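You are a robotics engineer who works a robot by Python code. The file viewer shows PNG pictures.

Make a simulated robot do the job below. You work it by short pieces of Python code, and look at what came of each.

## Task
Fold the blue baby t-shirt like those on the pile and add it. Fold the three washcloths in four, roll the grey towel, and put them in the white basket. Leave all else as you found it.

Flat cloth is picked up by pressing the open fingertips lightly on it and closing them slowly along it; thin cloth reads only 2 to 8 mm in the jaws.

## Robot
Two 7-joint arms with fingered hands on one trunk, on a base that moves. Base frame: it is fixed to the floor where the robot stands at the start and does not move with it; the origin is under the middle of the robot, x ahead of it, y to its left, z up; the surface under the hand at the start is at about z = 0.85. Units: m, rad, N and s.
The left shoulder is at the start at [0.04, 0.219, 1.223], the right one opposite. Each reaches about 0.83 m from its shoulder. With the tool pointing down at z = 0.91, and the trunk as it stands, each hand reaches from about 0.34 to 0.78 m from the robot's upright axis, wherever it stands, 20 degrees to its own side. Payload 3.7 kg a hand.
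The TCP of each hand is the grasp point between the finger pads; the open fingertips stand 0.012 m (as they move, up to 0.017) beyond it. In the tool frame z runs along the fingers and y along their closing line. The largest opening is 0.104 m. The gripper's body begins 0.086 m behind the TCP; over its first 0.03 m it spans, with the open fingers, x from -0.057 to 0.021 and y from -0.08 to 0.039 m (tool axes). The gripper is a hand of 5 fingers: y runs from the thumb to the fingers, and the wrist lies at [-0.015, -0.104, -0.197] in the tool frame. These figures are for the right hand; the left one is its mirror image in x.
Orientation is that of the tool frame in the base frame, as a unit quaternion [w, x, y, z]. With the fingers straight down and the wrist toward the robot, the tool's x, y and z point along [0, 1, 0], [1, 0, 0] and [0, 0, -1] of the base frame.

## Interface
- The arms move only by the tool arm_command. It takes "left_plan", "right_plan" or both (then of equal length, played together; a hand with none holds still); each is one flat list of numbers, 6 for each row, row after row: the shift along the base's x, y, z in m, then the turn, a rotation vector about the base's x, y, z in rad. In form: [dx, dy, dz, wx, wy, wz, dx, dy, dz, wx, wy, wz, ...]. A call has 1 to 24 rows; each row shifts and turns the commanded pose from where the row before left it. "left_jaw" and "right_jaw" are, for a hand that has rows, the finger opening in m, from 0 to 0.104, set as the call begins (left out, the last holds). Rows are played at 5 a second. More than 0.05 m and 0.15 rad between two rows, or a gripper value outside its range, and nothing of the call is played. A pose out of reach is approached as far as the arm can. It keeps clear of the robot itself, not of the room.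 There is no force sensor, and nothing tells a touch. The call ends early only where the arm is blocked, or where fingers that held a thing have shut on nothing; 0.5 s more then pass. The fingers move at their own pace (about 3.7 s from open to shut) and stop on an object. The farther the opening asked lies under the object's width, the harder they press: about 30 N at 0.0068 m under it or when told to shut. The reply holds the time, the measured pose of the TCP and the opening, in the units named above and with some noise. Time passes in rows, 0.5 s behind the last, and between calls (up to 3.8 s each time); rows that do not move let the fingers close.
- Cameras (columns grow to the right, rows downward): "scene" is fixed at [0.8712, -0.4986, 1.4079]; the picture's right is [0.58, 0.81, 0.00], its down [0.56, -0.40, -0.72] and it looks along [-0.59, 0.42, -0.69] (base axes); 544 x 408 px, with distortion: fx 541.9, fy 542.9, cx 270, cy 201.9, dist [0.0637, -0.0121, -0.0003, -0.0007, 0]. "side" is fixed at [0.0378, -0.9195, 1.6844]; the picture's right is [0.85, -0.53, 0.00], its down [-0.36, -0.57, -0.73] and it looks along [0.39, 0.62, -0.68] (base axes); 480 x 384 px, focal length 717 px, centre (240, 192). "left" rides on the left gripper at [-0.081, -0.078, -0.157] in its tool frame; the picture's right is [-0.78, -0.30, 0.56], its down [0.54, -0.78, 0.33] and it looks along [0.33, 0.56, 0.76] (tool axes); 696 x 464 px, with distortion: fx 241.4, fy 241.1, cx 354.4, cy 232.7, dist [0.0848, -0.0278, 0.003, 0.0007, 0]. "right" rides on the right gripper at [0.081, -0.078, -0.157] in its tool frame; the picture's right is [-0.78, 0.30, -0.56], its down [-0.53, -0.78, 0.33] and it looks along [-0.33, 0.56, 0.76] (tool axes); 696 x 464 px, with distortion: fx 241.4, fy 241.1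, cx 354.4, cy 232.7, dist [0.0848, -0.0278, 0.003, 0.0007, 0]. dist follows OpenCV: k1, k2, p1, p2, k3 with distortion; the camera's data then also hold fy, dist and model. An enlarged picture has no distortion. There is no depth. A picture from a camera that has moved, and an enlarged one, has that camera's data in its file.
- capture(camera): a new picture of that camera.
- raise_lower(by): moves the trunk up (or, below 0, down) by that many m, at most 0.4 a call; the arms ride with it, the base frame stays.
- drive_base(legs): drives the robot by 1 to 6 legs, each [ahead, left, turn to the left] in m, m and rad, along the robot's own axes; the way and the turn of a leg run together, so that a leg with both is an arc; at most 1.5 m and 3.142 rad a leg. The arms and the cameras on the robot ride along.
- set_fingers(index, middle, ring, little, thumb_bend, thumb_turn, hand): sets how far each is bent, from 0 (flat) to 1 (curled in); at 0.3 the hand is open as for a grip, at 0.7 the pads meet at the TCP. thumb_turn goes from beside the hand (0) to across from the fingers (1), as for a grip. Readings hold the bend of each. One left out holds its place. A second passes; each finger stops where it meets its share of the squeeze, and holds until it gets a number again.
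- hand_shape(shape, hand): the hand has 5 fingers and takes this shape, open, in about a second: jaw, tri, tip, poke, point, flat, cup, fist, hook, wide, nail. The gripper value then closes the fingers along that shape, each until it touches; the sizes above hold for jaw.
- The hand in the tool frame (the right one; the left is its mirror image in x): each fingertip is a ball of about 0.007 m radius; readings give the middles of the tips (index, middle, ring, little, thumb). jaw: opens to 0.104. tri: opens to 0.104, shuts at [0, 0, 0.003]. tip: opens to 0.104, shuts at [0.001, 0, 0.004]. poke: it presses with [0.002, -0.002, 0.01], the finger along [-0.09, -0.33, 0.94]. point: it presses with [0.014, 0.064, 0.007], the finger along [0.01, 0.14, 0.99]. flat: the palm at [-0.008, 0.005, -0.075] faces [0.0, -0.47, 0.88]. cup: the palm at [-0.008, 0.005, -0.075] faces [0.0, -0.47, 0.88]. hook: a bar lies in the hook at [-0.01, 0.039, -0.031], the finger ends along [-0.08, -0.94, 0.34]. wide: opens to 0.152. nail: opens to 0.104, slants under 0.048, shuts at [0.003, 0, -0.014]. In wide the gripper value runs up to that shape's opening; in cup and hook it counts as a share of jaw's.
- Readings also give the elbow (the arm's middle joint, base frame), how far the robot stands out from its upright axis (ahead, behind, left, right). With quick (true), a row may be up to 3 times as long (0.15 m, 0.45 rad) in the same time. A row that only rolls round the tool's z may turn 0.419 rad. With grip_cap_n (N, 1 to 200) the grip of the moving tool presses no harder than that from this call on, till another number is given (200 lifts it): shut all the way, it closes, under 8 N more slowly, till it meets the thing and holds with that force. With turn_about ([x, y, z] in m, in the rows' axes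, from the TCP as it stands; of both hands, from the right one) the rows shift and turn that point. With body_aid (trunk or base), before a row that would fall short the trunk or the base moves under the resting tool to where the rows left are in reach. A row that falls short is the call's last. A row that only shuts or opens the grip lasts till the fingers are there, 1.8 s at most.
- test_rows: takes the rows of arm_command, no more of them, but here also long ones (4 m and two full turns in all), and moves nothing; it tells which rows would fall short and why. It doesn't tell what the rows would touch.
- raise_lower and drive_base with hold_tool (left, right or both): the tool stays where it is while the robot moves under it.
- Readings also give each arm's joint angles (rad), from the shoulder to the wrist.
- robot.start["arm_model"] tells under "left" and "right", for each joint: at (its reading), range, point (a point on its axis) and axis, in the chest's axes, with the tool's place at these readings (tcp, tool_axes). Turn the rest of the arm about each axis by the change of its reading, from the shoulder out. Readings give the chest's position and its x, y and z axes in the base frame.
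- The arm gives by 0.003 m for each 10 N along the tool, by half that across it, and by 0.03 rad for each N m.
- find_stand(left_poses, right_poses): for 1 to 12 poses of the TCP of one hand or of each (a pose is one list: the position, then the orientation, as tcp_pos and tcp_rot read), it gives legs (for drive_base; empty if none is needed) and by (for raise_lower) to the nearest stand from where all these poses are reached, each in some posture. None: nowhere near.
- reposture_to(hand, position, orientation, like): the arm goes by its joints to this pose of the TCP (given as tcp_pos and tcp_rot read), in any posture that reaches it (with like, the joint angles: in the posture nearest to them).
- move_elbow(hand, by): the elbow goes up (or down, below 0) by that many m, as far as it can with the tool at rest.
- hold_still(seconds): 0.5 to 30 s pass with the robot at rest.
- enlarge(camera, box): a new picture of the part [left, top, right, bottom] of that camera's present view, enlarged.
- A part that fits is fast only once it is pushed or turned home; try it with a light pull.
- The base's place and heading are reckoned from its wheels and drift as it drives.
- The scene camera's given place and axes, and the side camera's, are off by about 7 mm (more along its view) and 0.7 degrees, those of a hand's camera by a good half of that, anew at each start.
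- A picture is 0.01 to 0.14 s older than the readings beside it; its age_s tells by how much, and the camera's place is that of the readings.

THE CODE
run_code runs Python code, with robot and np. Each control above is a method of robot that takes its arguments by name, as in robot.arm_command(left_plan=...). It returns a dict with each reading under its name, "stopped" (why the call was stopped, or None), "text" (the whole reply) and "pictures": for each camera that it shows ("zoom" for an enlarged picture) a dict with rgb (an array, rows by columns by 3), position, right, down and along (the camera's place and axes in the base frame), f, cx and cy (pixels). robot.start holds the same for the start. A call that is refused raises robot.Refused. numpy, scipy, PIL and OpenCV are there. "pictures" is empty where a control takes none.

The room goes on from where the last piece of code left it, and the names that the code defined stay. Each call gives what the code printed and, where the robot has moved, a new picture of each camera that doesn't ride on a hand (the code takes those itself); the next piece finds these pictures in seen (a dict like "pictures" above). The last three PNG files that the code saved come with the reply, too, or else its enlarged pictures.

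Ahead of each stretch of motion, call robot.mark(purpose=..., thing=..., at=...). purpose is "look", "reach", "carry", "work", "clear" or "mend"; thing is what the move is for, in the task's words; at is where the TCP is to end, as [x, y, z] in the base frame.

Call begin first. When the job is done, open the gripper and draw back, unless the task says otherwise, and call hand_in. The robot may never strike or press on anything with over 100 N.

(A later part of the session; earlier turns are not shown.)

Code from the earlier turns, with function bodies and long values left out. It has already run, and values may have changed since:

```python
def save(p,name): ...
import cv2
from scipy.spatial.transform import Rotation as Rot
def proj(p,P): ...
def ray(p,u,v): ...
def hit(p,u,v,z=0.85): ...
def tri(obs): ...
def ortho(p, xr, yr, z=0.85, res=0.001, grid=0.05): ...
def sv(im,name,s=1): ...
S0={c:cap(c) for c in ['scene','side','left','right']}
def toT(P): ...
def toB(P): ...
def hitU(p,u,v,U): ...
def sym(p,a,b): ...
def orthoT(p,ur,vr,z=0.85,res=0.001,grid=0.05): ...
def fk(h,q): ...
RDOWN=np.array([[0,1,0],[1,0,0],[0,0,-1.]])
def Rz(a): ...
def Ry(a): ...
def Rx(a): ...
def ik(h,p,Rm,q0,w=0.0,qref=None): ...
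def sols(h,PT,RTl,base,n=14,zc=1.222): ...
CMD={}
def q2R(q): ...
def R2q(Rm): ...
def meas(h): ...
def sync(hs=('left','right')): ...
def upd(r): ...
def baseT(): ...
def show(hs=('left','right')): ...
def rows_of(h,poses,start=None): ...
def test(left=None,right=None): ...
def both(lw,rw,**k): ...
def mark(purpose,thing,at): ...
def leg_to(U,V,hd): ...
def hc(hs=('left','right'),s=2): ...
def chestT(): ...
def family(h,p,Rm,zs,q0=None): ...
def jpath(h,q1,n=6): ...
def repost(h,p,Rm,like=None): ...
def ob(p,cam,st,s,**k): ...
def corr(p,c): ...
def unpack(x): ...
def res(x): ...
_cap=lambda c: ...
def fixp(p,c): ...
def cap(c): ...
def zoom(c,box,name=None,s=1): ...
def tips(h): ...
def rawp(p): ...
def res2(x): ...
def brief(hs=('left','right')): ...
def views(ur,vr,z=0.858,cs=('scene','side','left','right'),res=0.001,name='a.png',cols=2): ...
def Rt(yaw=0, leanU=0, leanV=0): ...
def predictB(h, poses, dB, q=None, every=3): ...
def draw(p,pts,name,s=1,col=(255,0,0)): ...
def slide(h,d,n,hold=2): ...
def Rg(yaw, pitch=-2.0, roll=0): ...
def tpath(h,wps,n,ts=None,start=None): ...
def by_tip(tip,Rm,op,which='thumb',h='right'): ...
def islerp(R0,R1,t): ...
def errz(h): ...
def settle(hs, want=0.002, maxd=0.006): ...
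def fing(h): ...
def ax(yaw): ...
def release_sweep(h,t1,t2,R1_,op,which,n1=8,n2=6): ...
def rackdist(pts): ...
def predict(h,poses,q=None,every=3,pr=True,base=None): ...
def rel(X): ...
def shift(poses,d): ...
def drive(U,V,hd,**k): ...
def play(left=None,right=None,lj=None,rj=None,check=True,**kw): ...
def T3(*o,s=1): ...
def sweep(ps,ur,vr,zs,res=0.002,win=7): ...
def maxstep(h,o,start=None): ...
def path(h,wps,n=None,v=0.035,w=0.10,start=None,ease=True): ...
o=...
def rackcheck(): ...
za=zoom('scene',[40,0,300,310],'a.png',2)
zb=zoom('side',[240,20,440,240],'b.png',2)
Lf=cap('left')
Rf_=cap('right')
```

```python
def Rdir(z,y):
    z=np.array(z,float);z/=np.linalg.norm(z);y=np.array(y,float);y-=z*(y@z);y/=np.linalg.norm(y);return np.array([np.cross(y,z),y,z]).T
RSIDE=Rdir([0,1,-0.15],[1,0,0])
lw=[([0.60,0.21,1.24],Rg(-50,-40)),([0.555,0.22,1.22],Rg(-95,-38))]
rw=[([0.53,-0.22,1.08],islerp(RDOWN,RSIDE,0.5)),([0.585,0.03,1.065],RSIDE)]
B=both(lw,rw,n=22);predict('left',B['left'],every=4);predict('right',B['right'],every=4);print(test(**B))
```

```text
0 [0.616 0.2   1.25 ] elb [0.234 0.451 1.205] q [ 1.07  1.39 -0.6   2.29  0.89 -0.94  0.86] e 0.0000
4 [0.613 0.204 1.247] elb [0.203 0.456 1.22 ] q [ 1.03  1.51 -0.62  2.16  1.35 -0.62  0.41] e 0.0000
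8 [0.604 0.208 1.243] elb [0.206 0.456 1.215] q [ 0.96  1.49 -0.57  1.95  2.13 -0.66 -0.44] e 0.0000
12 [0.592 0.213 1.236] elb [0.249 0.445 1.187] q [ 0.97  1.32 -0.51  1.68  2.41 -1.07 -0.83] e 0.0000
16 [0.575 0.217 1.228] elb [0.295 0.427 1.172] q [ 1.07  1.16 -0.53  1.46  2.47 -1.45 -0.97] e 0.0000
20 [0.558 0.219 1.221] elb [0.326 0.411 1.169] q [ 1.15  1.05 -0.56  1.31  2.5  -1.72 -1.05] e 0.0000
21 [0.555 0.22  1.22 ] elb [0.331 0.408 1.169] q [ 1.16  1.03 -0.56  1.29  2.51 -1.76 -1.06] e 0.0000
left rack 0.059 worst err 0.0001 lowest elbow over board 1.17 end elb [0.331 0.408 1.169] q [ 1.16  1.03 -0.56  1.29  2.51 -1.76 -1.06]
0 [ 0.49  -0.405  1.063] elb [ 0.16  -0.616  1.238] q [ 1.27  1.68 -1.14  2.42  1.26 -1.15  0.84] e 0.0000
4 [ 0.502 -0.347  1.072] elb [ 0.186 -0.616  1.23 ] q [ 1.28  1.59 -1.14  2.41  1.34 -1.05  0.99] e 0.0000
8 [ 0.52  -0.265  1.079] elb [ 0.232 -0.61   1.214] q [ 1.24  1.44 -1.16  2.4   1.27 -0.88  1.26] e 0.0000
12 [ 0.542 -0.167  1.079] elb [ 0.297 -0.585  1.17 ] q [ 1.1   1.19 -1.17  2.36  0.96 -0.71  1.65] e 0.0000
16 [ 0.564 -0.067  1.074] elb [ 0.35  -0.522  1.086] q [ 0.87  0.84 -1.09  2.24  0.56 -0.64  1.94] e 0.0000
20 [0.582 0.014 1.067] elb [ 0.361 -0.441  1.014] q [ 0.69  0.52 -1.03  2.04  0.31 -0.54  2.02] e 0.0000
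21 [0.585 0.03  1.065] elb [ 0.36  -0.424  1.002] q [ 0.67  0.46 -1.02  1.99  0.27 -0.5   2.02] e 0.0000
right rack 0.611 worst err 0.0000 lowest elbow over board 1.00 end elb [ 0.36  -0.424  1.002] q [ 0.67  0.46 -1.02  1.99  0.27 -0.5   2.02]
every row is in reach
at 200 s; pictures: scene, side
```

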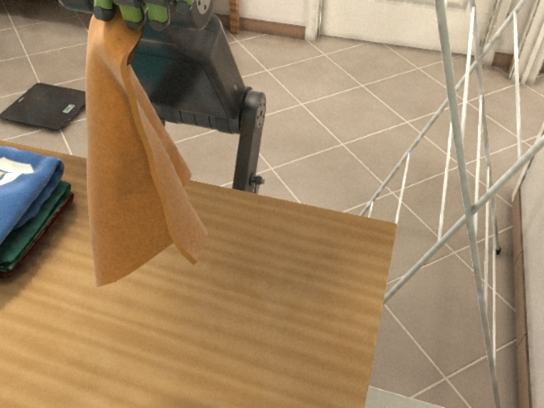

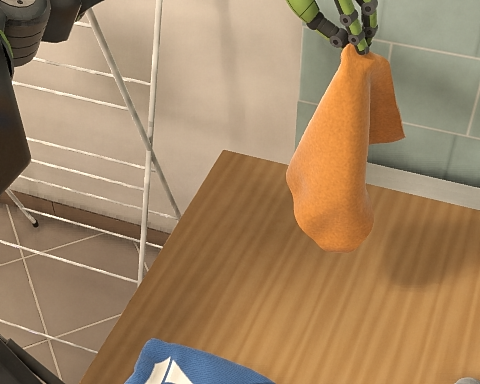

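```python
RSIDE=Rdir([0,1,-0.25],[1,0,0])
lw=[([0.665,0.175,1.21],Rg(-20,-28)),([0.63,0.20,1.16],Rg(-62,-24)),([0.565,0.23,1.125],Rg(-95,-24))]
rw=[([0.53,-0.22,1.08],islerp(RDOWN,RSIDE,0.5)),([0.585,0.03,1.0],RSIDE)]
B=both(lw,rw,n=24);predict('left',B['left'],every=4);predict('right',B['right'],every=6);print(maxstep('left',B['left']),maxstep('right',B['right']))
```

```text
0 [0.626 0.195 1.244] elb [0.259 0.444 1.195] q [ 1.11  1.31 -0.62  2.27  0.88 -1.04  0.83] e 0.0000
4 [0.663 0.176 1.215] elb [0.311 0.421 1.184] q [ 1.21  1.13 -0.71  2.02  1.11 -1.1   0.52] e 0.0000
8 [0.66  0.179 1.19 ] elb [0.299 0.426 1.177] q [ 1.13  1.16 -0.67  1.89  1.47 -0.98  0.07] e 0.0000
12 [0.641 0.193 1.17 ] elb [0.301 0.423 1.164] q [ 1.04  1.13 -0.58  1.69  1.89 -1.13 -0.51] e 0.0000
16 [0.616 0.207 1.15 ] elb [0.317 0.413 1.154] q [ 1.04  1.06 -0.55  1.49  2.1  -1.42 -0.87] e 0.0000
20 [0.585 0.221 1.134] elb [0.324 0.407 1.149] q [ 1.03  1.03 -0.55  1.38  2.2  -1.66 -1.09] e 0.0000
23 [0.565 0.23  1.125] elb [0.326 0.405 1.146] q [ 1.03  1.02 -0.55  1.34  2.25 -1.79 -1.19] e 0.0000
left rack 0.099 worst err 0.0000 lowest elbow over board 1.15 end elb [0.326 0.405 1.146] q [ 1.03  1.02 -0.55  1.34  2.25 -1.79 -1.19]
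0 [ 0.49  -0.405  1.064] elb [ 0.161 -0.616  1.238] q [ 1.28  1.67 -1.14  2.42  1.26 -1.16  0.84] e 0.0000
6 [ 0.51  -0.311  1.078] elb [ 0.211 -0.614  1.223] q [ 1.28  1.51 -1.13  2.41  1.32 -1.03  1.11] e 0.0000
12 [ 0.538 -0.181  1.077] elb [ 0.295 -0.587  1.178] q [ 1.14  1.2  -1.17  2.38  1.02 -0.8   1.58] e 0.0000
18 [ 0.567 -0.05   1.038] elb [ 0.352 -0.504  1.064] q [ 0.8   0.76 -1.12  2.17  0.47 -0.64  1.92] e 0.0000
23 [0.585 0.03  1.   ] elb [ 0.347 -0.423  0.991] q [ 0.61  0.46 -1.07  1.9   0.23 -0.45  1.96] e 0.0000
right rack 0.611 worst err 0.0000 lowest elbow over board 0.99 end elb [ 0.347 -0.423  0.991] q [ 0.61  0.46 -1.07  1.9   0.23 -0.45  1.96]
0.6156894714956925 0.49746009995274787
at 200 s; pictures: none, as the robot has not moved
```

```python
mark('reach','orange washcloth',[0.60,0.15,0.97])
play(**B,rj=0.05);show()
za=zoom('scene',[40,60,340,380],'a.png',2);zb=zoom('side',[200,80,440,320],'b.png',2);zr=zoom('right',[180,120,440,380],'c.png',1.4)
```

```text
left p [0.5648, 0.2283, 1.1252] err [-0.2 -1.7  0.2] rot [-20.2 -18.2 -93.4] open 0.0 elbow [0.323 0.405 1.151] q [1.033, 1.042, -0.578, 1.353, 2.276, -1.773, -1.196] bend [0.65, 0.72, 0.72, 0.72, 0.71, 1.0]
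right p [0.5853, 0.0288, 0.9986] err [ 0.3 -1.2 -1.4] rot [75.8 -0.1 -0.1] open 0.0489 elbow [ 0.35  -0.428  0.992] q [0.623, 0.466, -1.094, 1.911, 0.19, -0.461, 2.002] bend [0.51, 0.51, 0.51, 0.5, 0.5, 1.0]
t 205.8 base [ 0.132 -0.086  0.132] chest z 1.2232
at 208 s; pictures: scene, side, a.png, b.png, c.png
```

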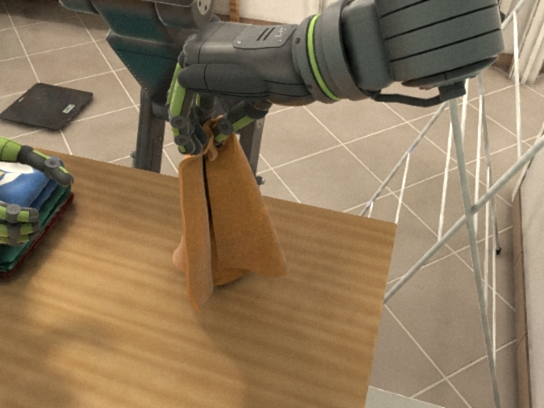

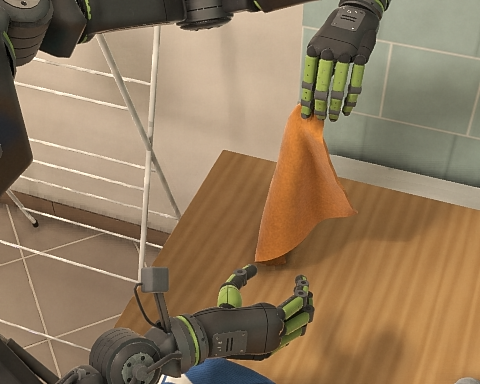

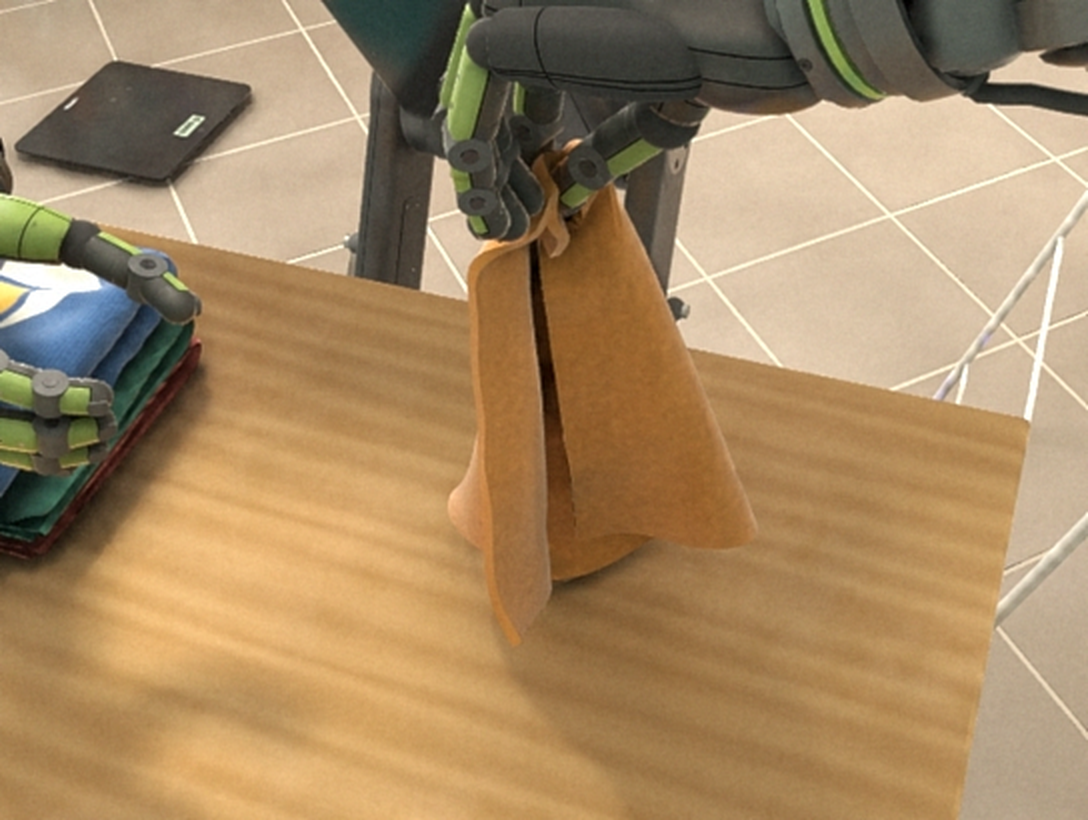

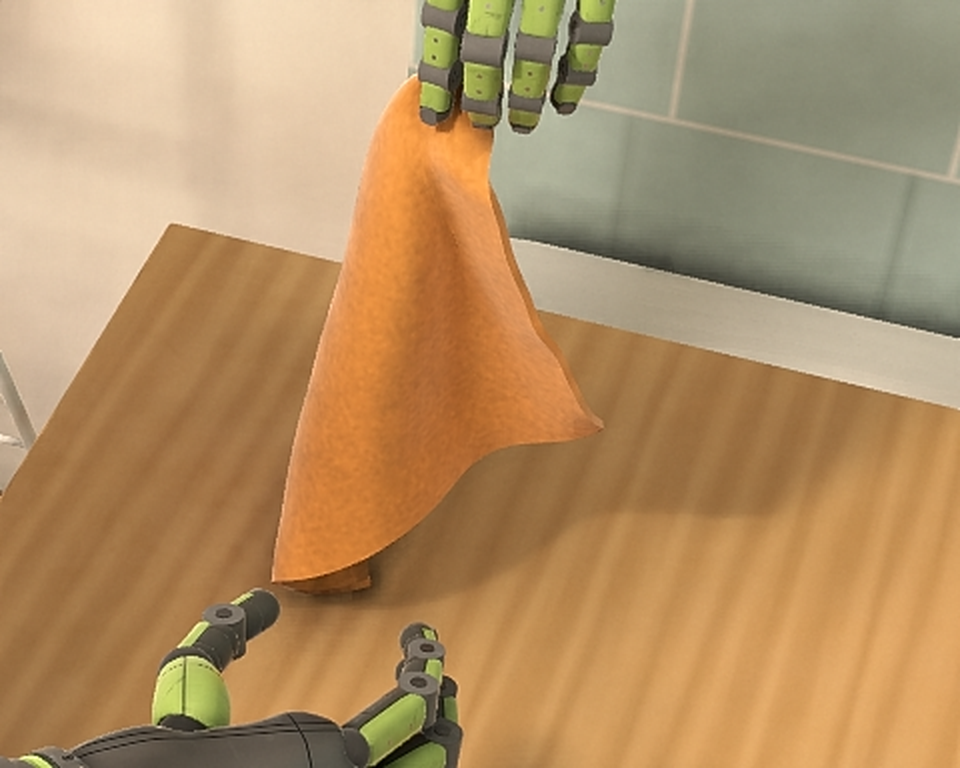

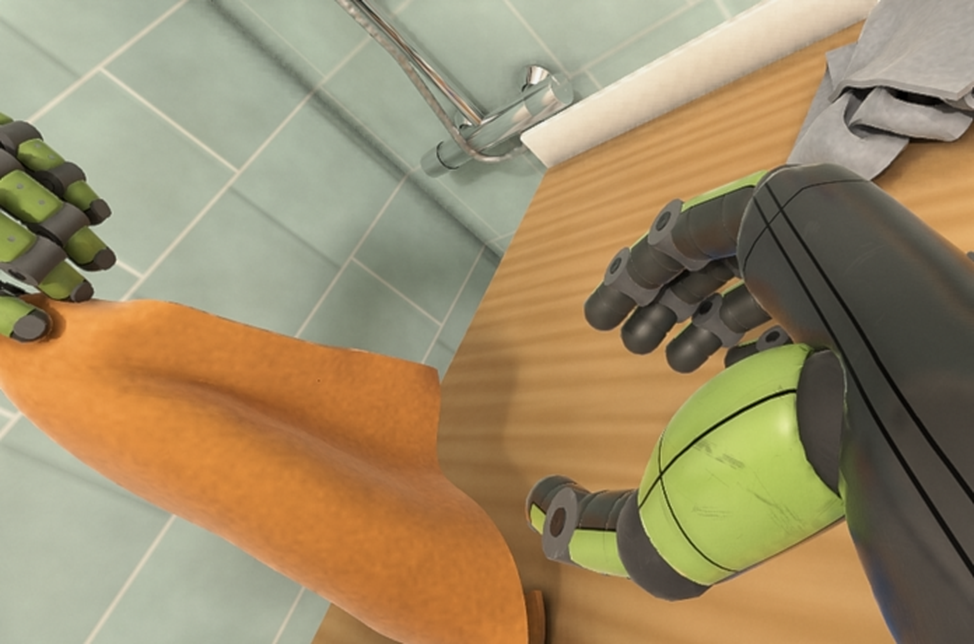

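```python
za=zoom('scene',[140,220,290,340],'a.png',1.5);zb=zoom('side',[270,140,380,240],'b.png',1.5);zr=zoom('right',[180,180,350,330],'c.png',1.2)
```

```text
at 208 s; pictures: a.png, b.png, c.png
```

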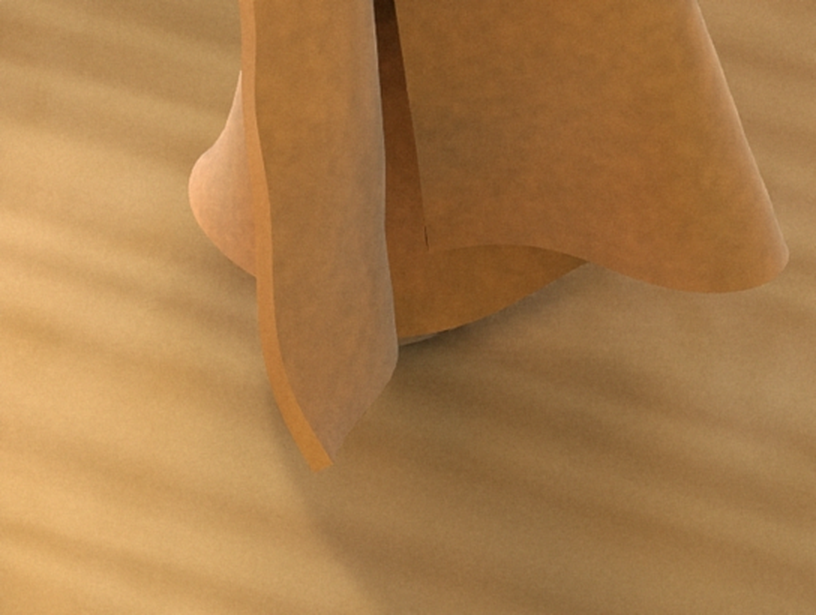

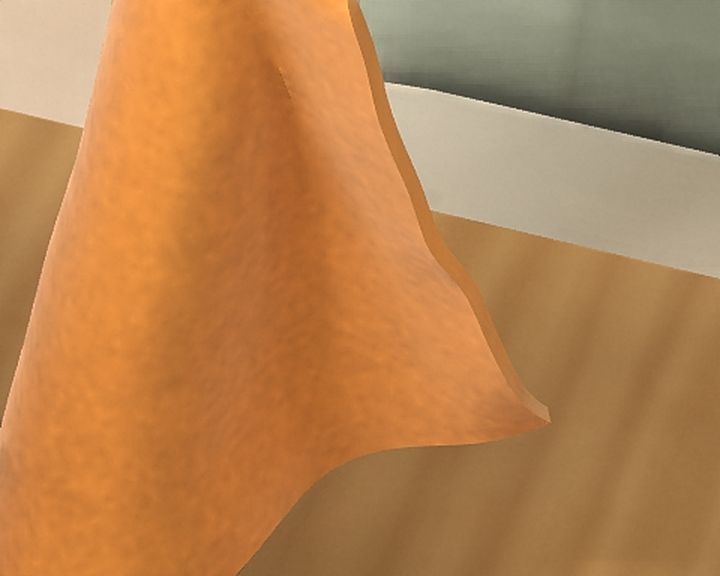

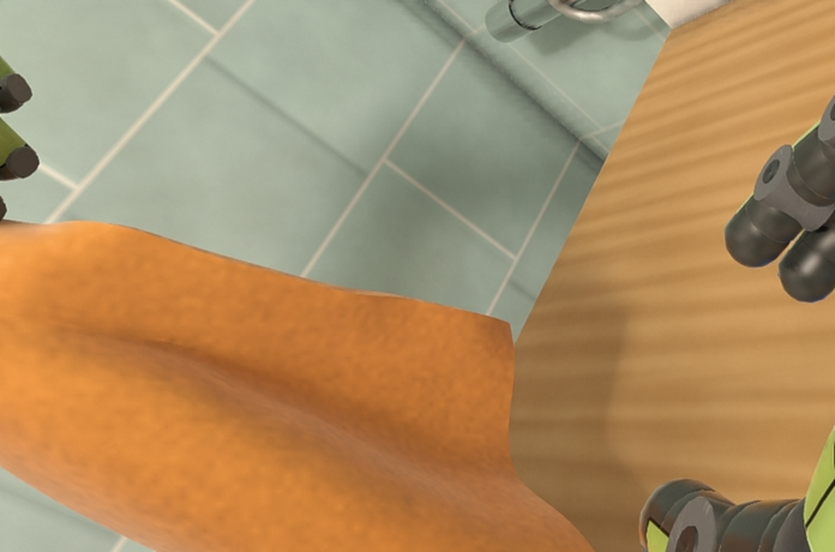

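```python
def epi(pa,uv,pb,poly,sa=1,sb=1):
    poly=np.array(poly,float)/sb;best=None
    for i in range(len(poly)-1):
        for t in np.linspace(0,1,40):
            q=poly[i]*(1-t)+poly[i+1]*t;X,e=tri([(pa,uv[0]/sa,uv[1]/sa),(pb,*q)])
            d=np.linalg.norm(np.cross(X-pb['position'],ray(pb,*q)))
            if best is None or d<best[0]:best=(d,toT(X))
    print(np.round(best[1],4),round(best[0],4));return best[1]
c=T3((za,323/1.5,467/1.5),(zb,549/1.5,417/1.5));c2=T3((za,323/1.5,467/1.5),(zb,549/1.5,417/1.5),(zr,511/1.2,323/1.2))
e12=[(323,467),(275,380),(265,300),(260,200),(247,100),(247,0)]
for uv in [(505,370),(465,285),(420,215),(375,85)]: epi(zb,uv,za,e12,1.5,1.5)
e14=[(330,462),(365,410),(397,365),(390,280),(385,200)]
for uv in [(480,440),(420,447),(350,458)]: epi(zb,uv,za,e14,1.5,1.5)
```

```text
[0.642 0.227 0.956] [0.0015, 0.0015]
[0.643 0.226 0.957] [0.0029, 0.0007, 0.0027]
[0.632 0.215 0.978] 0.0
[0.621 0.211 1.007] 0.0001
[0.609 0.206 1.03 ] 0.0001
[0.601 0.211 1.054] 0.0104
[0.627 0.225 0.943] 0.0
[0.612 0.224 0.936] 0.0
[0.594 0.223 0.927] 0.0001
at 208 s; pictures: none, as the robot has not moved
```

```python
def unit(v): v=np.array(v,float);return v/np.linalg.norm(v)
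a_=unit([-0.39,-0.28,0.88]);b_=unit([-0.83,-0.08,-0.55]);n_=unit(np.cross(b_,a_));print(n_)
pl,Rl=CMD['left']
for psi,pl2 in [(-40,[0.53,0.19,1.13]),(-60,[0.53,0.19,1.13]),(-60,[0.50,0.17,1.13]),(-75,[0.50,0.17,1.13])]:
    print('psi',psi,pl2)
    o=path('left',[(pl2,Rg(-95+psi,-15))]);predict('left',o,every=0)
    Q=Rz(psi);cc=np.array(pl2)+Q@(c-pl);d=Q@unit(b_+0.25*a_);Rm=Rdir(d,Q@n_);gp=cc+Q@unit(a_+b_)*0.022
    print('  grasp',gp,'dir',d,'y',Rm[:,1])
    predict('right',path('right',[(gp-d*0.06,Rm),(gp,Rm)]),every=0)
```

```text
[-0.226  0.953  0.203]
psi -40 [0.53, 0.19, 1.13]
left rack 0.146 worst err 0.0001 lowest elbow over board 1.15 end elb [0.375 0.382 1.242] q [ 1.66  0.92 -1.47  1.33  2.5  -1.98 -1.66]
  grasp [0.568 0.147 0.966] dir [-0.81   0.483 -0.332] y [0.439 0.875 0.203]
right rack 0.592 worst err 0.0239 lowest elbow over board 1.02 end elb [ 0.437 -0.165  1.108] q [ 1.18 -0.37 -1.96  0.13  0.11  1.37  2.39]
psi -60 [0.53, 0.19, 1.13]
left rack 0.147 worst err 0.0001 lowest elbow over board 1.15 end elb [0.398 0.318 1.355] q [ 2.16  0.63 -2.42  1.25  2.81 -1.98 -2.32]
  grasp [0.551 0.137 0.966] dir [-0.596  0.731 -0.332] y [0.712 0.672 0.203]
right rack 0.610 worst err 0.0000 lowest elbow over board 1.02 end elb [ 0.472 -0.314  1.118] q [ 1.25  0.12 -1.85  1.17  0.27  0.53  2.17]
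psi -60 [0.5, 0.17, 1.13]
left rack 0.146 worst err 0.0001 lowest elbow over board 1.15 end elb [0.386 0.36  1.304] q [ 1.96  0.81 -1.96  1.44  2.65 -1.98 -1.99]
  grasp [0.521 0.117 0.966] dir [-0.596  0.731 -0.332] y [0.712 0.672 0.203]
right rack 0.610 worst err 0.0000 lowest elbow over board 1.02 end elb [ 0.466 -0.348  1.113] q [ 1.23  0.22 -1.83  1.37  0.27  0.43  2.12]
psi -75 [0.5, 0.17, 1.13]
left rack 0.146 worst err 0.0001 lowest elbow over board 1.15 end elb [0.398 0.306 1.371] q [ 2.2   0.58 -2.41  1.42  2.75 -1.98 -2.42]
  grasp [0.506 0.113 0.966] dir [-0.386  0.86  -0.332] y [0.862 0.465 0.203]
right rack 0.610 worst err 0.0000 lowest elbow over board 1.01 end elb [ 0.421 -0.387  1.048] q [ 0.95  0.35 -1.56  1.67  0.28 -0.01  1.89]
at 208 s; pictures: none, as the robot has not moved
```

```python
pl2=np.array([0.52,0.20,1.128]);Q=Rz(-45);cc=pl2+Q@(c-pl)
Q2=Rz(-62);d=Q2@unit(b_+0.25*a_);RG=Rdir(d,Q2@n_);pre=cc-d*0.075
B=both([(pl2,Rg(-140,2))],[(pre,RG)],n=14);print(cc,pre,maxstep('left',B['left']),maxstep('right',B['right']))
predict('left',B['left'],every=0);predict('right',B['right'],every=0)
play(**B);show()
robot.hold_still(seconds=1.0)
za=zoom('scene',[60,140,300,340],'a.png',1.5);zb=zoom('side',[220,140,400,320],'b.png',1.5);zr=zoom('right',[170,160,420,380],'c.png',1.2)
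```

```text
[0.572 0.144 0.959] [0.615 0.087 0.984] 0.5429253313150377 0.4491774200980869
left rack 0.144 worst err 0.0000 lowest elbow over board 1.15 end elb [0.363 0.392 1.239] q [ 1.63  0.97 -1.31  1.57  2.25 -1.98 -1.61]
right rack 0.610 worst err 0.0000 lowest elbow over board 1.00 end elb [ 0.478 -0.326  1.141] q [ 1.33  0.15 -1.91  1.01  0.31  0.71  2.24]
left p [0.5197, 0.198, 1.1278] err [-0.3 -2.  -0.2] rot [   2.1    0.7 -140. ] open 0.0 elbow [0.362 0.389 1.234] q [1.6, 0.972, -1.26, 1.576, 2.244, -1.995, -1.588] bend [0.65, 0.72, 0.72, 0.72, 0.71, 1.0]
right p [0.6152, 0.0849, 0.983] err [ 0.2 -2.3 -0.7] rot [70.8 15.8 43. ] open 0.0489 elbow [ 0.479 -0.331  1.148] q [1.358, 0.154, -1.958, 1.035, 0.377, 0.705, 2.206] bend [0.51, 0.51, 0.51, 0.5, 0.5, 1.0]
t 210.8 base [ 0.132 -0.086  0.132] chest z 1.2214
at 212 s; pictures: scene, side, a.png, b.png, c.png
```

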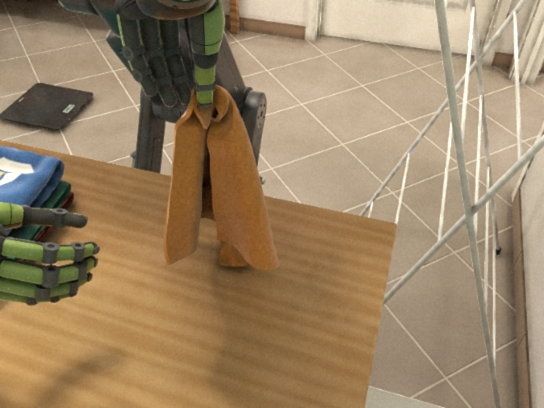

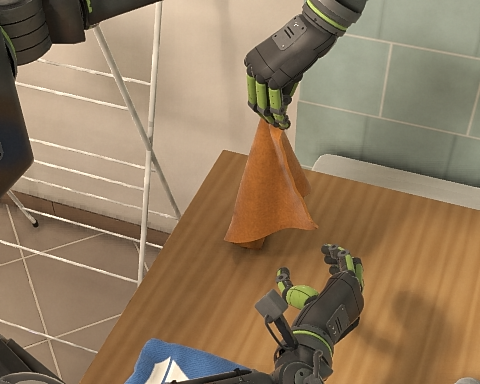

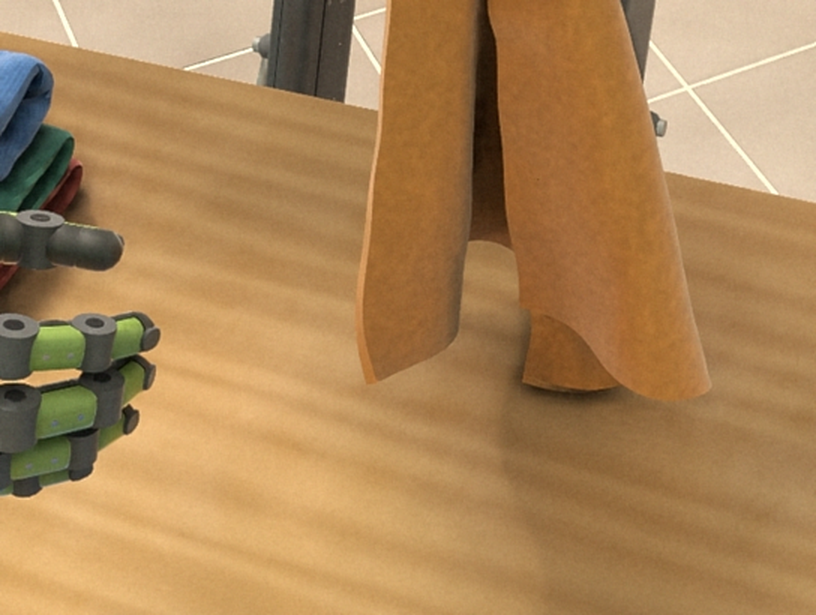

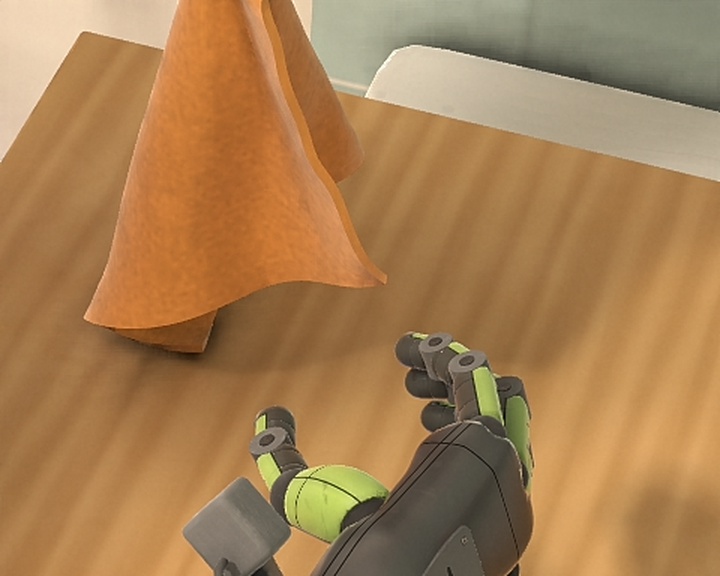

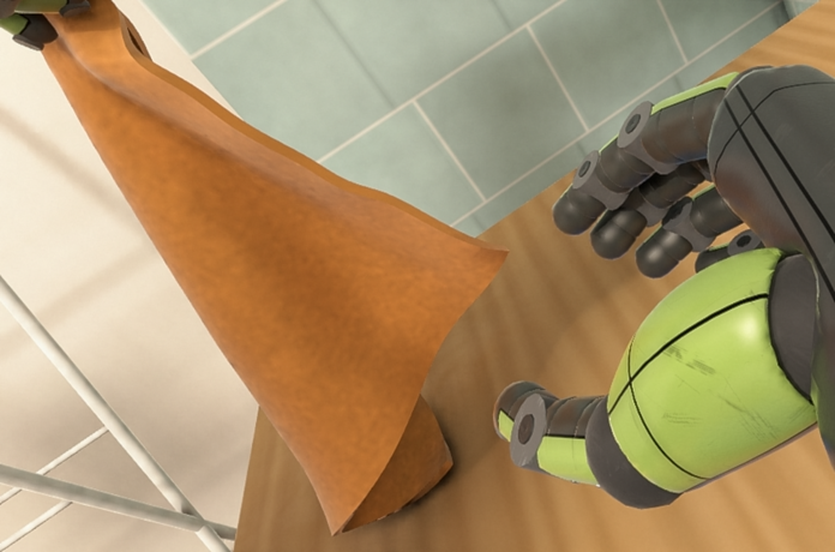

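```python
c=T3((za,370,382),(zb,386,279),s=1.5);c2=T3((za,370/1.5,382/1.5),(zb,386/1.5,279/1.5),(zr,507/1.2,251/1.2))
tt=T3((za,101,248),(zb,276,425),s=1.5);print(tips('right')[4]);OFFR=tips('right')[4]-tt
e12=[(370,382),(361,330),(363,280),(371,210),(380,120),(386,0)]
p1=[epi(zb,uv,za,e12,1.5,1.5) for uv in [(358,245),(335,195),(305,135)]]
e14=[(376,382),(420,362),(457,338),(462,290),(467,240)]
p2=[epi(zb,uv,za,e14,1.5,1.5) for uv in [(355,288),(320,283),(285,281)]]
```

```text
[0.597 0.175 0.958] [0.0009, 0.0009]
[0.601 0.175 0.961] [0.0028, 0.0037, 0.0048]
[0.581 0.063 0.974] [0.0016, 0.0016]
[0.59  0.066 0.975]
[0.585 0.169 0.98 ] 0.0
[0.573 0.17  1.006] 0.0001
[0.558 0.17  1.035] 0.0001
[0.584 0.174 0.947] 0.0
[0.566 0.18  0.939] 0.0001
[0.549 0.183 0.931] 0.0001
at 212 s; pictures: none, as the robot has not moved
```

```python
a_=unit(p1[1]-c);b_=unit(p2[1]-c);n_=unit(np.cross(b_,a_));print(a_,b_,n_)
g=c+OFFR+0.028*unit(a_+b_)
for rot in (-28,-36,-44):
    Q2=Rz(rot);d=Q2@unit(b_+0.3*a_);RG=Rdir(d,Q2@n_)
    o=path('right',[(g-d*0.045+[0.006,0,0],RG),(g,RG)],v=0.018);print(rot,g,d);predict('right',o,every=0);t=test(right=o);print(t)
    if t.startswith('every'):break
mark('reach','orange washcloth',g)
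play(right=o);brief(['right'])
za=zoom('scene',[90,190,260,320],'a.png',1.5);zb=zoom('side',[240,170,380,290],'b.png',1.5);zr=zoom('right',[210,180,410,360],'c.png',1.2)
```

```text
[-0.452 -0.097  0.887] [-0.837  0.143 -0.528] [0.076 0.986 0.147]
-28 [0.58  0.179 0.967] [-0.794  0.55  -0.258]
right rack 0.592 worst err 0.0309 lowest elbow over board 1.10 end elb [ 0.436 -0.163  1.104] q [ 1.16 -0.37 -1.7   0.19 -0.11  1.24  2.51]
right hand would fall short: row 3, 4, 5 (row 3: the arm is stretched; short by 0.012 m and 0.052 rad; the last pose is in reach with the trunk moved by -0.1 m; with body_aid the robot looks for a place from which the rows are in reach)
-36 [0.58  0.179 0.967] [-0.71   0.655 -0.258]
right rack 0.593 worst err 0.0038 lowest elbow over board 1.10 end elb [ 0.458 -0.205  1.116] q [ 1.24 -0.24 -2.02  0.52  0.34  0.97  2.39]
right hand would fall short: row 5 (row 5: joint 2, 3, 4 at its end (1 is at the shoulder); short by 0.014 m and 0.0 rad; another posture of the arm reaches the last pose; with body_aid the robot looks for a place from which the rows are in reach)
-44 [0.58  0.179 0.967] [-0.612  0.747 -0.258]
right rack 0.611 worst err 0.0000 lowest elbow over board 1.12 end elb [ 0.471 -0.25   1.119] q [ 1.26 -0.09 -1.94  0.85  0.41  0.67  2.25]
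every row is in reach
right cmd [0.5796, 0.1788, 0.9673] err [ 0.5 -2.  -0.6] rot [-0.  -0.  -0.2] open 0.0489 tipz [0.9772, 0.9598, 0.9447, 0.9345, 0.9608] [0.51, 0.51, 0.51, 0.5, 0.5, 1.0]
at 214 s; pictures: scene, side, a.png, b.png, c.png
```

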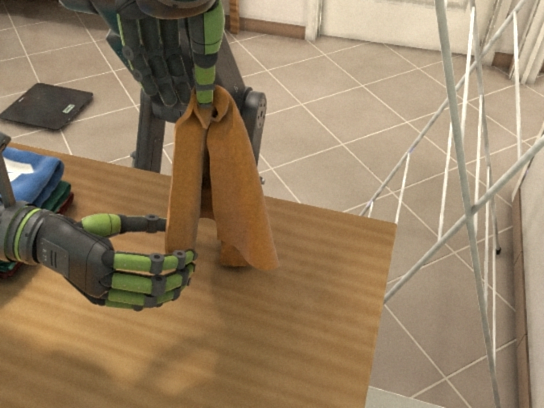

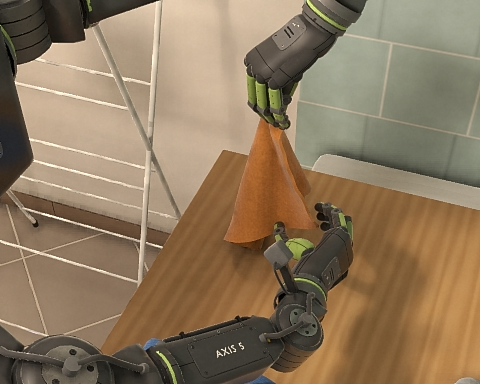

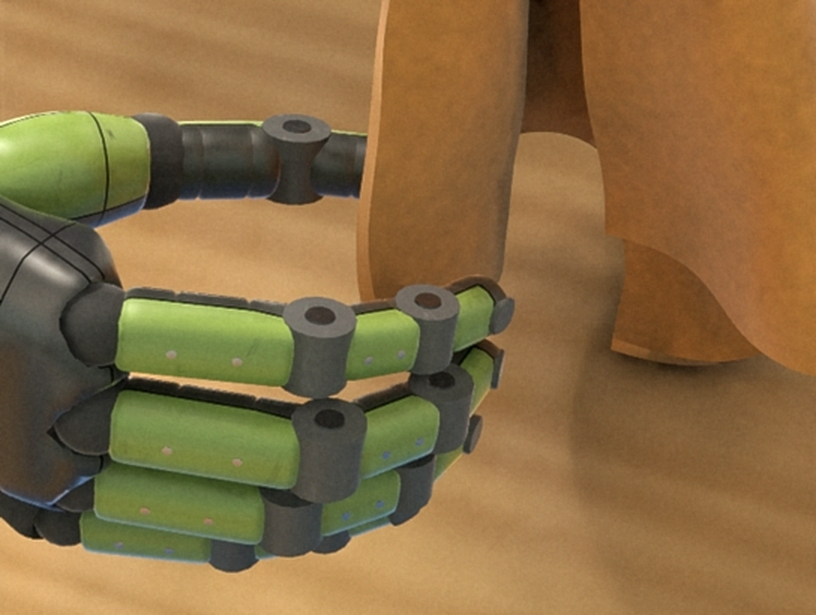

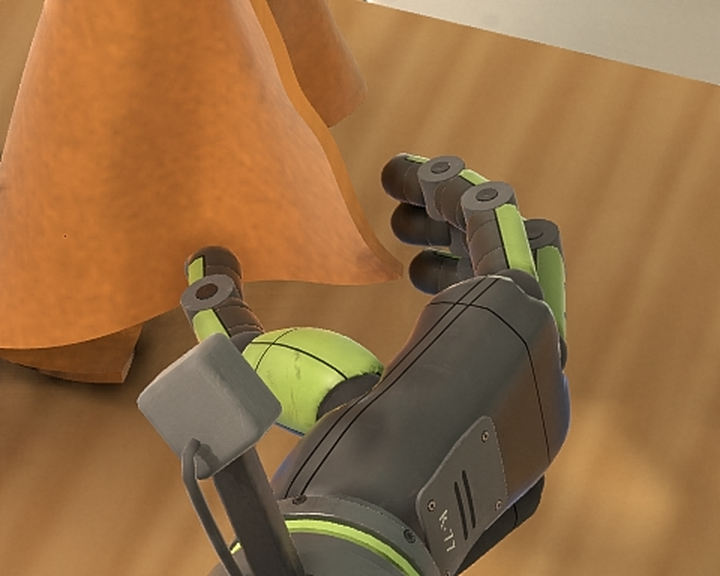

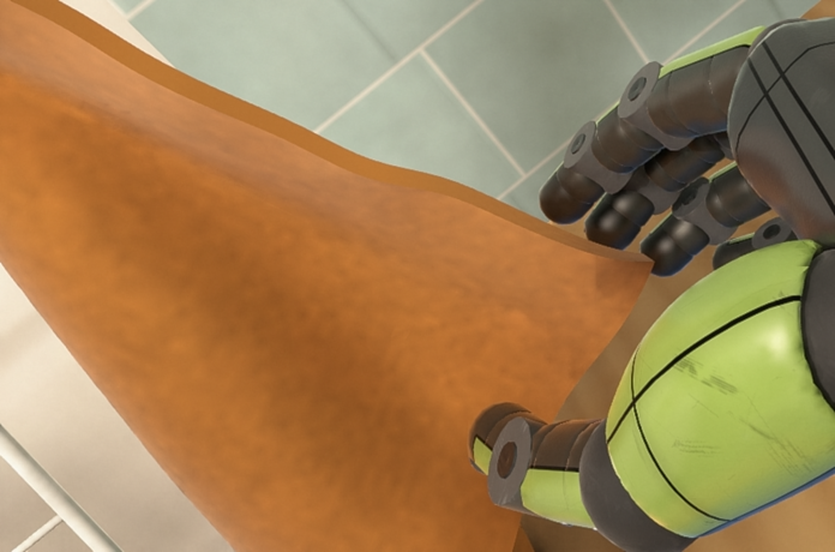

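```python
play(right=slide('right',[0,0,0],1,8),rj=0);brief(['right'])
zb=zoom('side',[240,170,380,290],'b.png',1.5);zr=zoom('right',[210,180,410,360],'c.png',1.2)
print(meas('right')[1], meas('left')[0]-meas('right')[0],np.linalg.norm(meas('left')[0]-meas('right')[0]))
```

```text
right cmd [0.5796, 0.1788, 0.9673] err [ 0.3 -2.1 -1.1] rot [ 0. -0.  0.] open 0.0 tipz [0.9712, 0.9545, 0.9396, 0.9297, 0.9652] [0.7, 0.71, 0.72, 0.72, 0.7, 1.0]
[[-0.279  0.74  -0.612]
 [ 0.1    0.657  0.747]
 [ 0.955  0.147 -0.258]] [-0.06   0.021  0.162] 0.17400100574421984
at 218 s; pictures: scene, side, b.png, c.png
```

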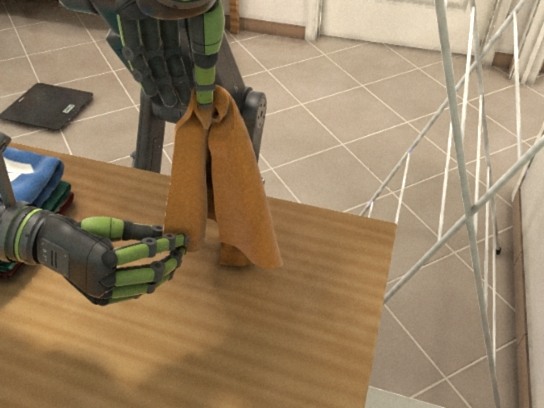

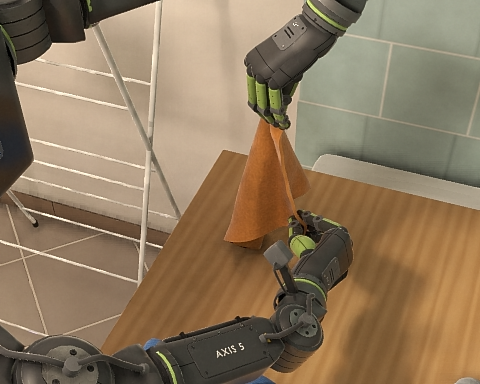

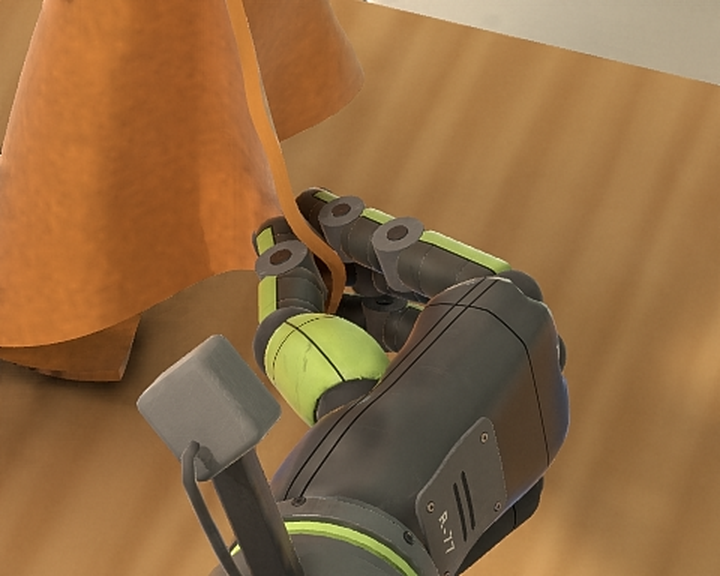

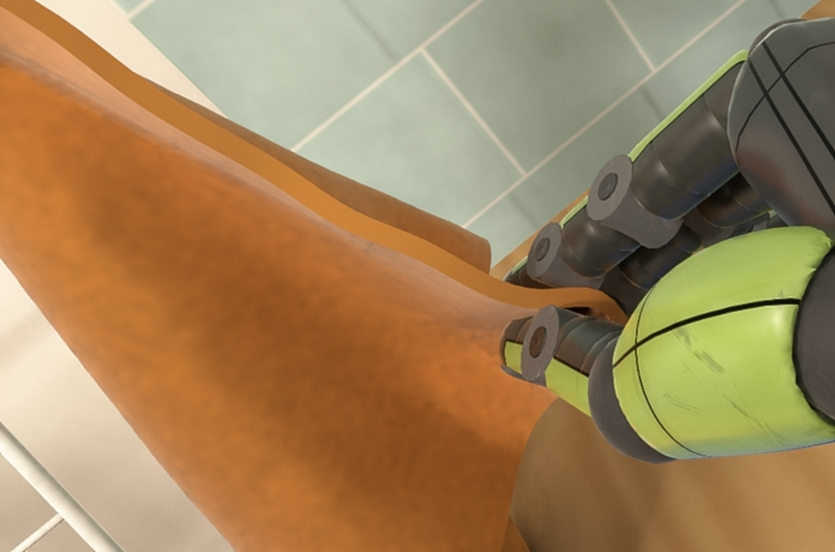

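```python
def pair_path(pl1,Rl1,pr1,Rr1,n,dmax=None,via=None):
    # both hands; the line between them turns while its length goes linearly from start to end
    (pl0,Rl0),(pr0,Rr0)=CMD['left'],CMD['right'];pl1=np.array(pl1,float);pr1=np.array(pr1,float)
    v0=pl0-pr0;v1=pl1-pr1;L0,L1=np.linalg.norm(v0),np.linalg.norm(v1);ax_=np.cross(v0,v1);an=np.arctan2(np.linalg.norm(ax_),v0@v1)
    ax_=ax_/max(np.linalg.norm(ax_),1e-9);o={'left':[],'right':[]}
    for t in np.linspace(0,1,n+1)[1:]:
        s=0.3*t+0.7*(0.5-0.5*np.cos(np.pi*t));m=(pl0+pr0)/2*(1-s)+(pl1+pr1)/2*s
        v=Rot.from_rotvec(ax_*an*s).apply(v0/L0)*(L0+(L1-L0)*s-(dmax or 0)*np.sin(np.pi*s))
        o['left'].append((m+v/2,islerp(Rl0,Rl1,s)));o['right'].append((m-v/2,islerp(Rr0,Rr1,s)))
    return o
mark('work','orange washcloth',[0.60,0.09,1.12])
B=pair_path([0.60,0.268,1.12],Rg(-90,-25),[0.60,0.092,1.12],Rg(0,0,15),20,dmax=0.01)
print(Rg(0,0,15)[:,2],maxstep('left',B['left']),maxstep('right',B['right']))
predict('left',B['left'],every=0);predict('right',B['right'],every=0)
play(**B);show()
za=zoom('scene',[20,60,340,380],'a.png',1.5);zb=zoom('side',[220,60,460,340],'b.png',1.5);zr=zoom('right',[60,150,420,464],'c.png',1.2)
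```

```text
[ 0.     0.259 -0.966] 0.4736032166592231 0.6271441599612287
left rack 0.136 worst err 0.0000 lowest elbow over board 1.21 end elb [0.326 0.419 1.21 ] q [ 1.46  1.12 -1.27  1.12  2.52 -1.67 -1.44]
right rack 0.458 worst err 0.0008 lowest elbow over board 1.10 end elb [ 0.378 -0.202  1.449] q [ 2.44 -0.25 -2.24  1.55  1.83 -0.66  1.81]
left p [0.6002, 0.2656, 1.1192] err [ 0.2 -2.4 -0.8] rot [-19.7 -19.7 -88.3] open 0.0 elbow [0.322 0.415 1.213] q [1.466, 1.122, -1.278, 1.122, 2.531, -1.662, -1.443] bend [0.65, 0.71, 0.72, 0.72, 0.72, 1.0]
right p [0.6001, 0.0908, 1.1186] err [ 0.1 -1.2 -1.4] rot [14.9 -0.1 -0.1] open 0.0 elbow [ 0.449 -0.261  1.373] q [2.08, -0.066, -1.845, 1.553, 1.391, -1.105, 1.836] bend [0.7, 0.72, 0.72, 0.72, 0.71, 1.0]
t 223.5 base [ 0.132 -0.086  0.132] chest z 1.2231
at 225 s; pictures: scene, side, a.png, b.png, c.png
```

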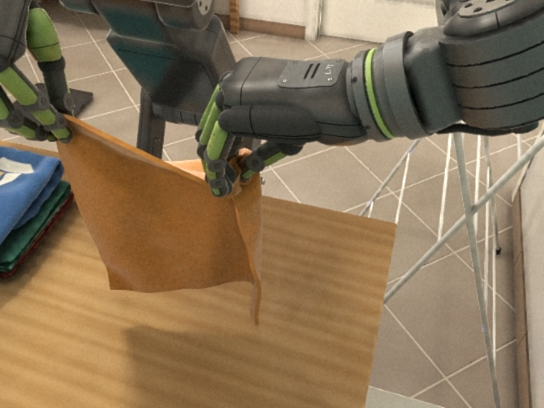

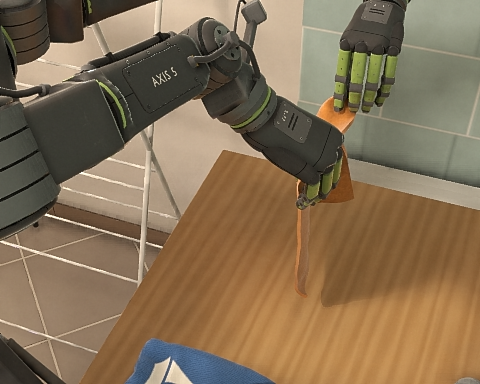

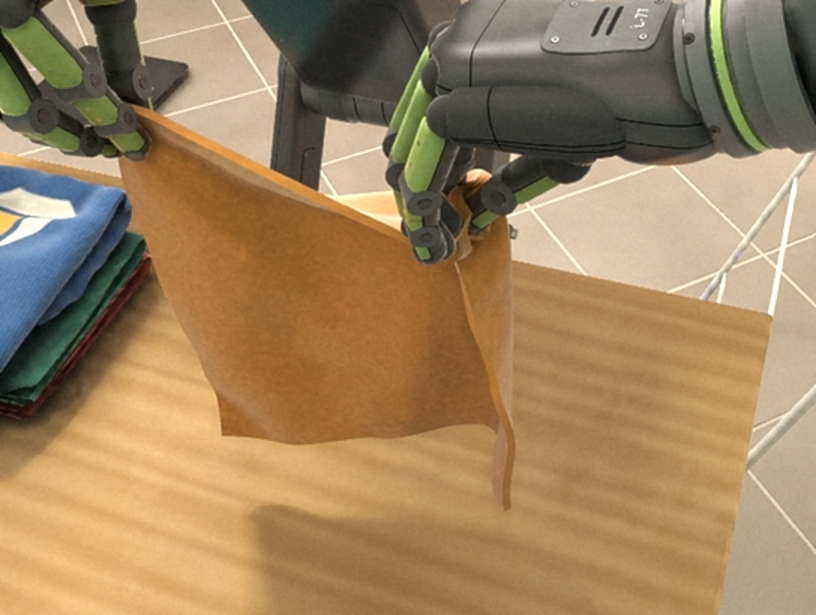

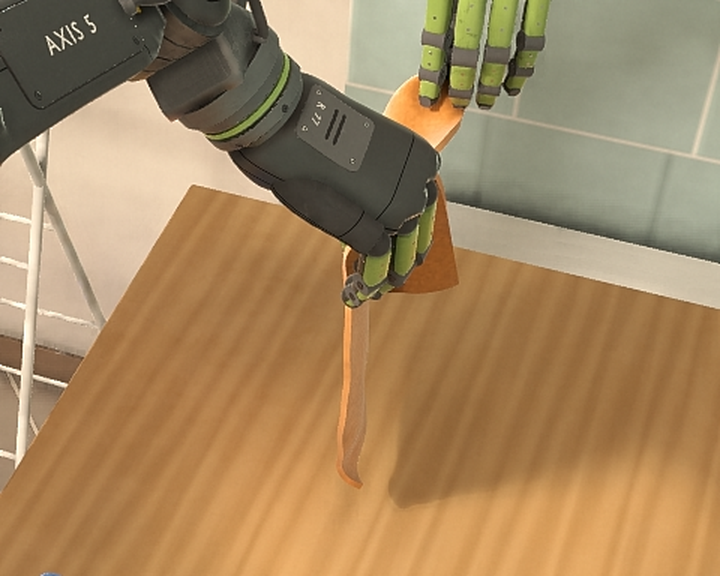

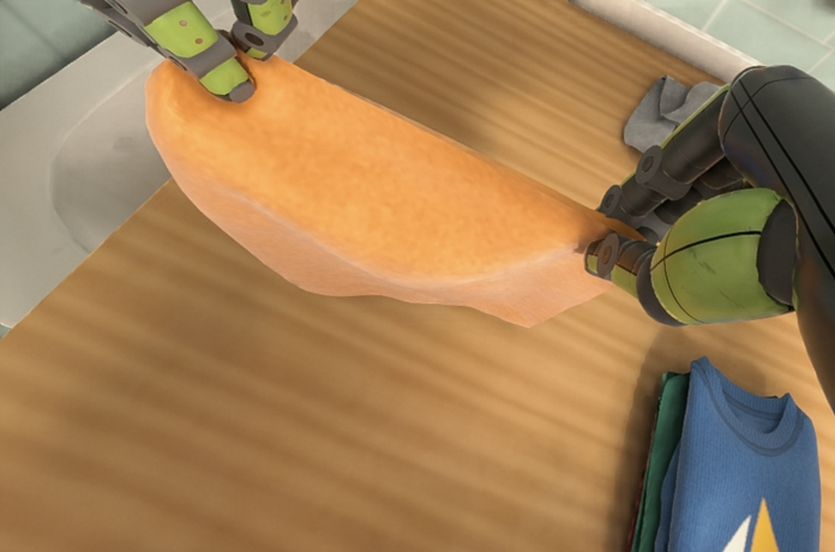

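```python
RLS=Rdir([0,-1,-0.35],[1,0,0])
B=pair_path([0.665,0.205,1.012],RLS,[0.665,0.105,1.145],Rg(0,-15,5),18,dmax=0.005)
print(maxstep('left',B['left']),maxstep('right',B['right']))
predict('left',B['left'],every=3);predict('right',B['right'],every=0);print(test(**B))
```

```text
0.9198309554341522 0.16790112146035374
0 [0.601 0.267 1.117] elb [0.326 0.419 1.209] q [ 1.46  1.12 -1.28  1.11  2.54 -1.65 -1.42] e 0.0000
3 [0.61  0.262 1.102] elb [0.326 0.418 1.2  ] q [ 1.4   1.11 -1.3   1.08  2.61 -1.58 -1.3 ] e 0.0000
6 [0.623 0.251 1.079] elb [0.321 0.42  1.186] q [ 1.31  1.12 -1.33  1.08  2.73 -1.42 -1.11] e 0.0000
9 [0.638 0.237 1.054] elb [0.309 0.424 1.17 ] q [ 1.19  1.15 -1.32  1.16  2.83 -1.19 -0.87] e 0.0000
12 [0.651 0.222 1.032] elb [0.292 0.427 1.151] q [ 1.    1.17 -1.19  1.27  2.83 -0.95 -0.59] e 0.0000
15 [0.661 0.21  1.017] elb [0.283 0.429 1.144] q [ 0.91  1.18 -1.16  1.37  2.83 -0.76 -0.38] e 0.0000
17 [0.665 0.205 1.012] elb [0.28  0.43  1.143] q [ 0.9   1.19 -1.16  1.41  2.83 -0.68 -0.3 ] e 0.0000
left rack 0.118 worst err 0.0000 lowest elbow over board 1.16 end elb [0.28  0.43  1.143] q [ 0.9   1.19 -1.16  1.41  2.83 -0.68 -0.3 ]
right rack 0.448 worst err 0.0000 lowest elbow over board 1.37 end elb [ 0.436 -0.201  1.377] q [ 2.12 -0.24 -1.94  1.31  1.28 -1.16  1.72]
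every row is in reach
at 225 s; pictures: scene, side
```

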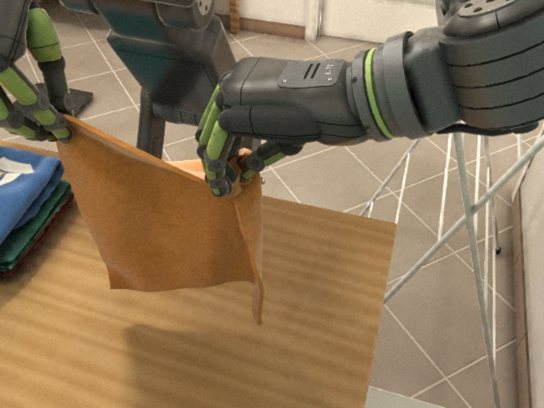

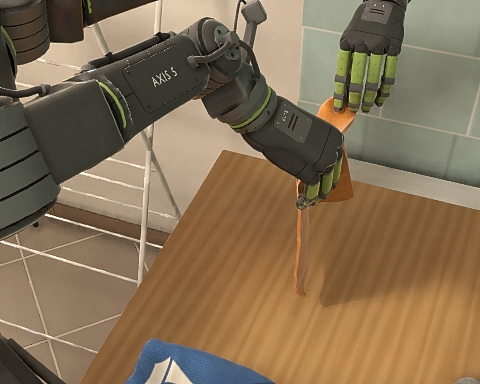

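```python
import inspect
for h in ['left','right']:
    print(h, CMD[h][0].round(3), CMD[h][1].round(2).tolist())
s=cap('scene'); d=cap('side')
sv(s['rgb'],'s.png'); sv(d['rgb'],'d.png')
```

```text
left [0.6   0.268 1.12 ] [[1.0, 0.0, 0.0], [0.0, -0.91, -0.42], [0.0, 0.42, -0.91]]
right [0.6   0.092 1.12 ] [[-0.0, 1.0, -0.0], [0.97, 0.0, 0.26], [0.26, -0.0, -0.97]]
at 225 s; pictures: s.png, d.png
```

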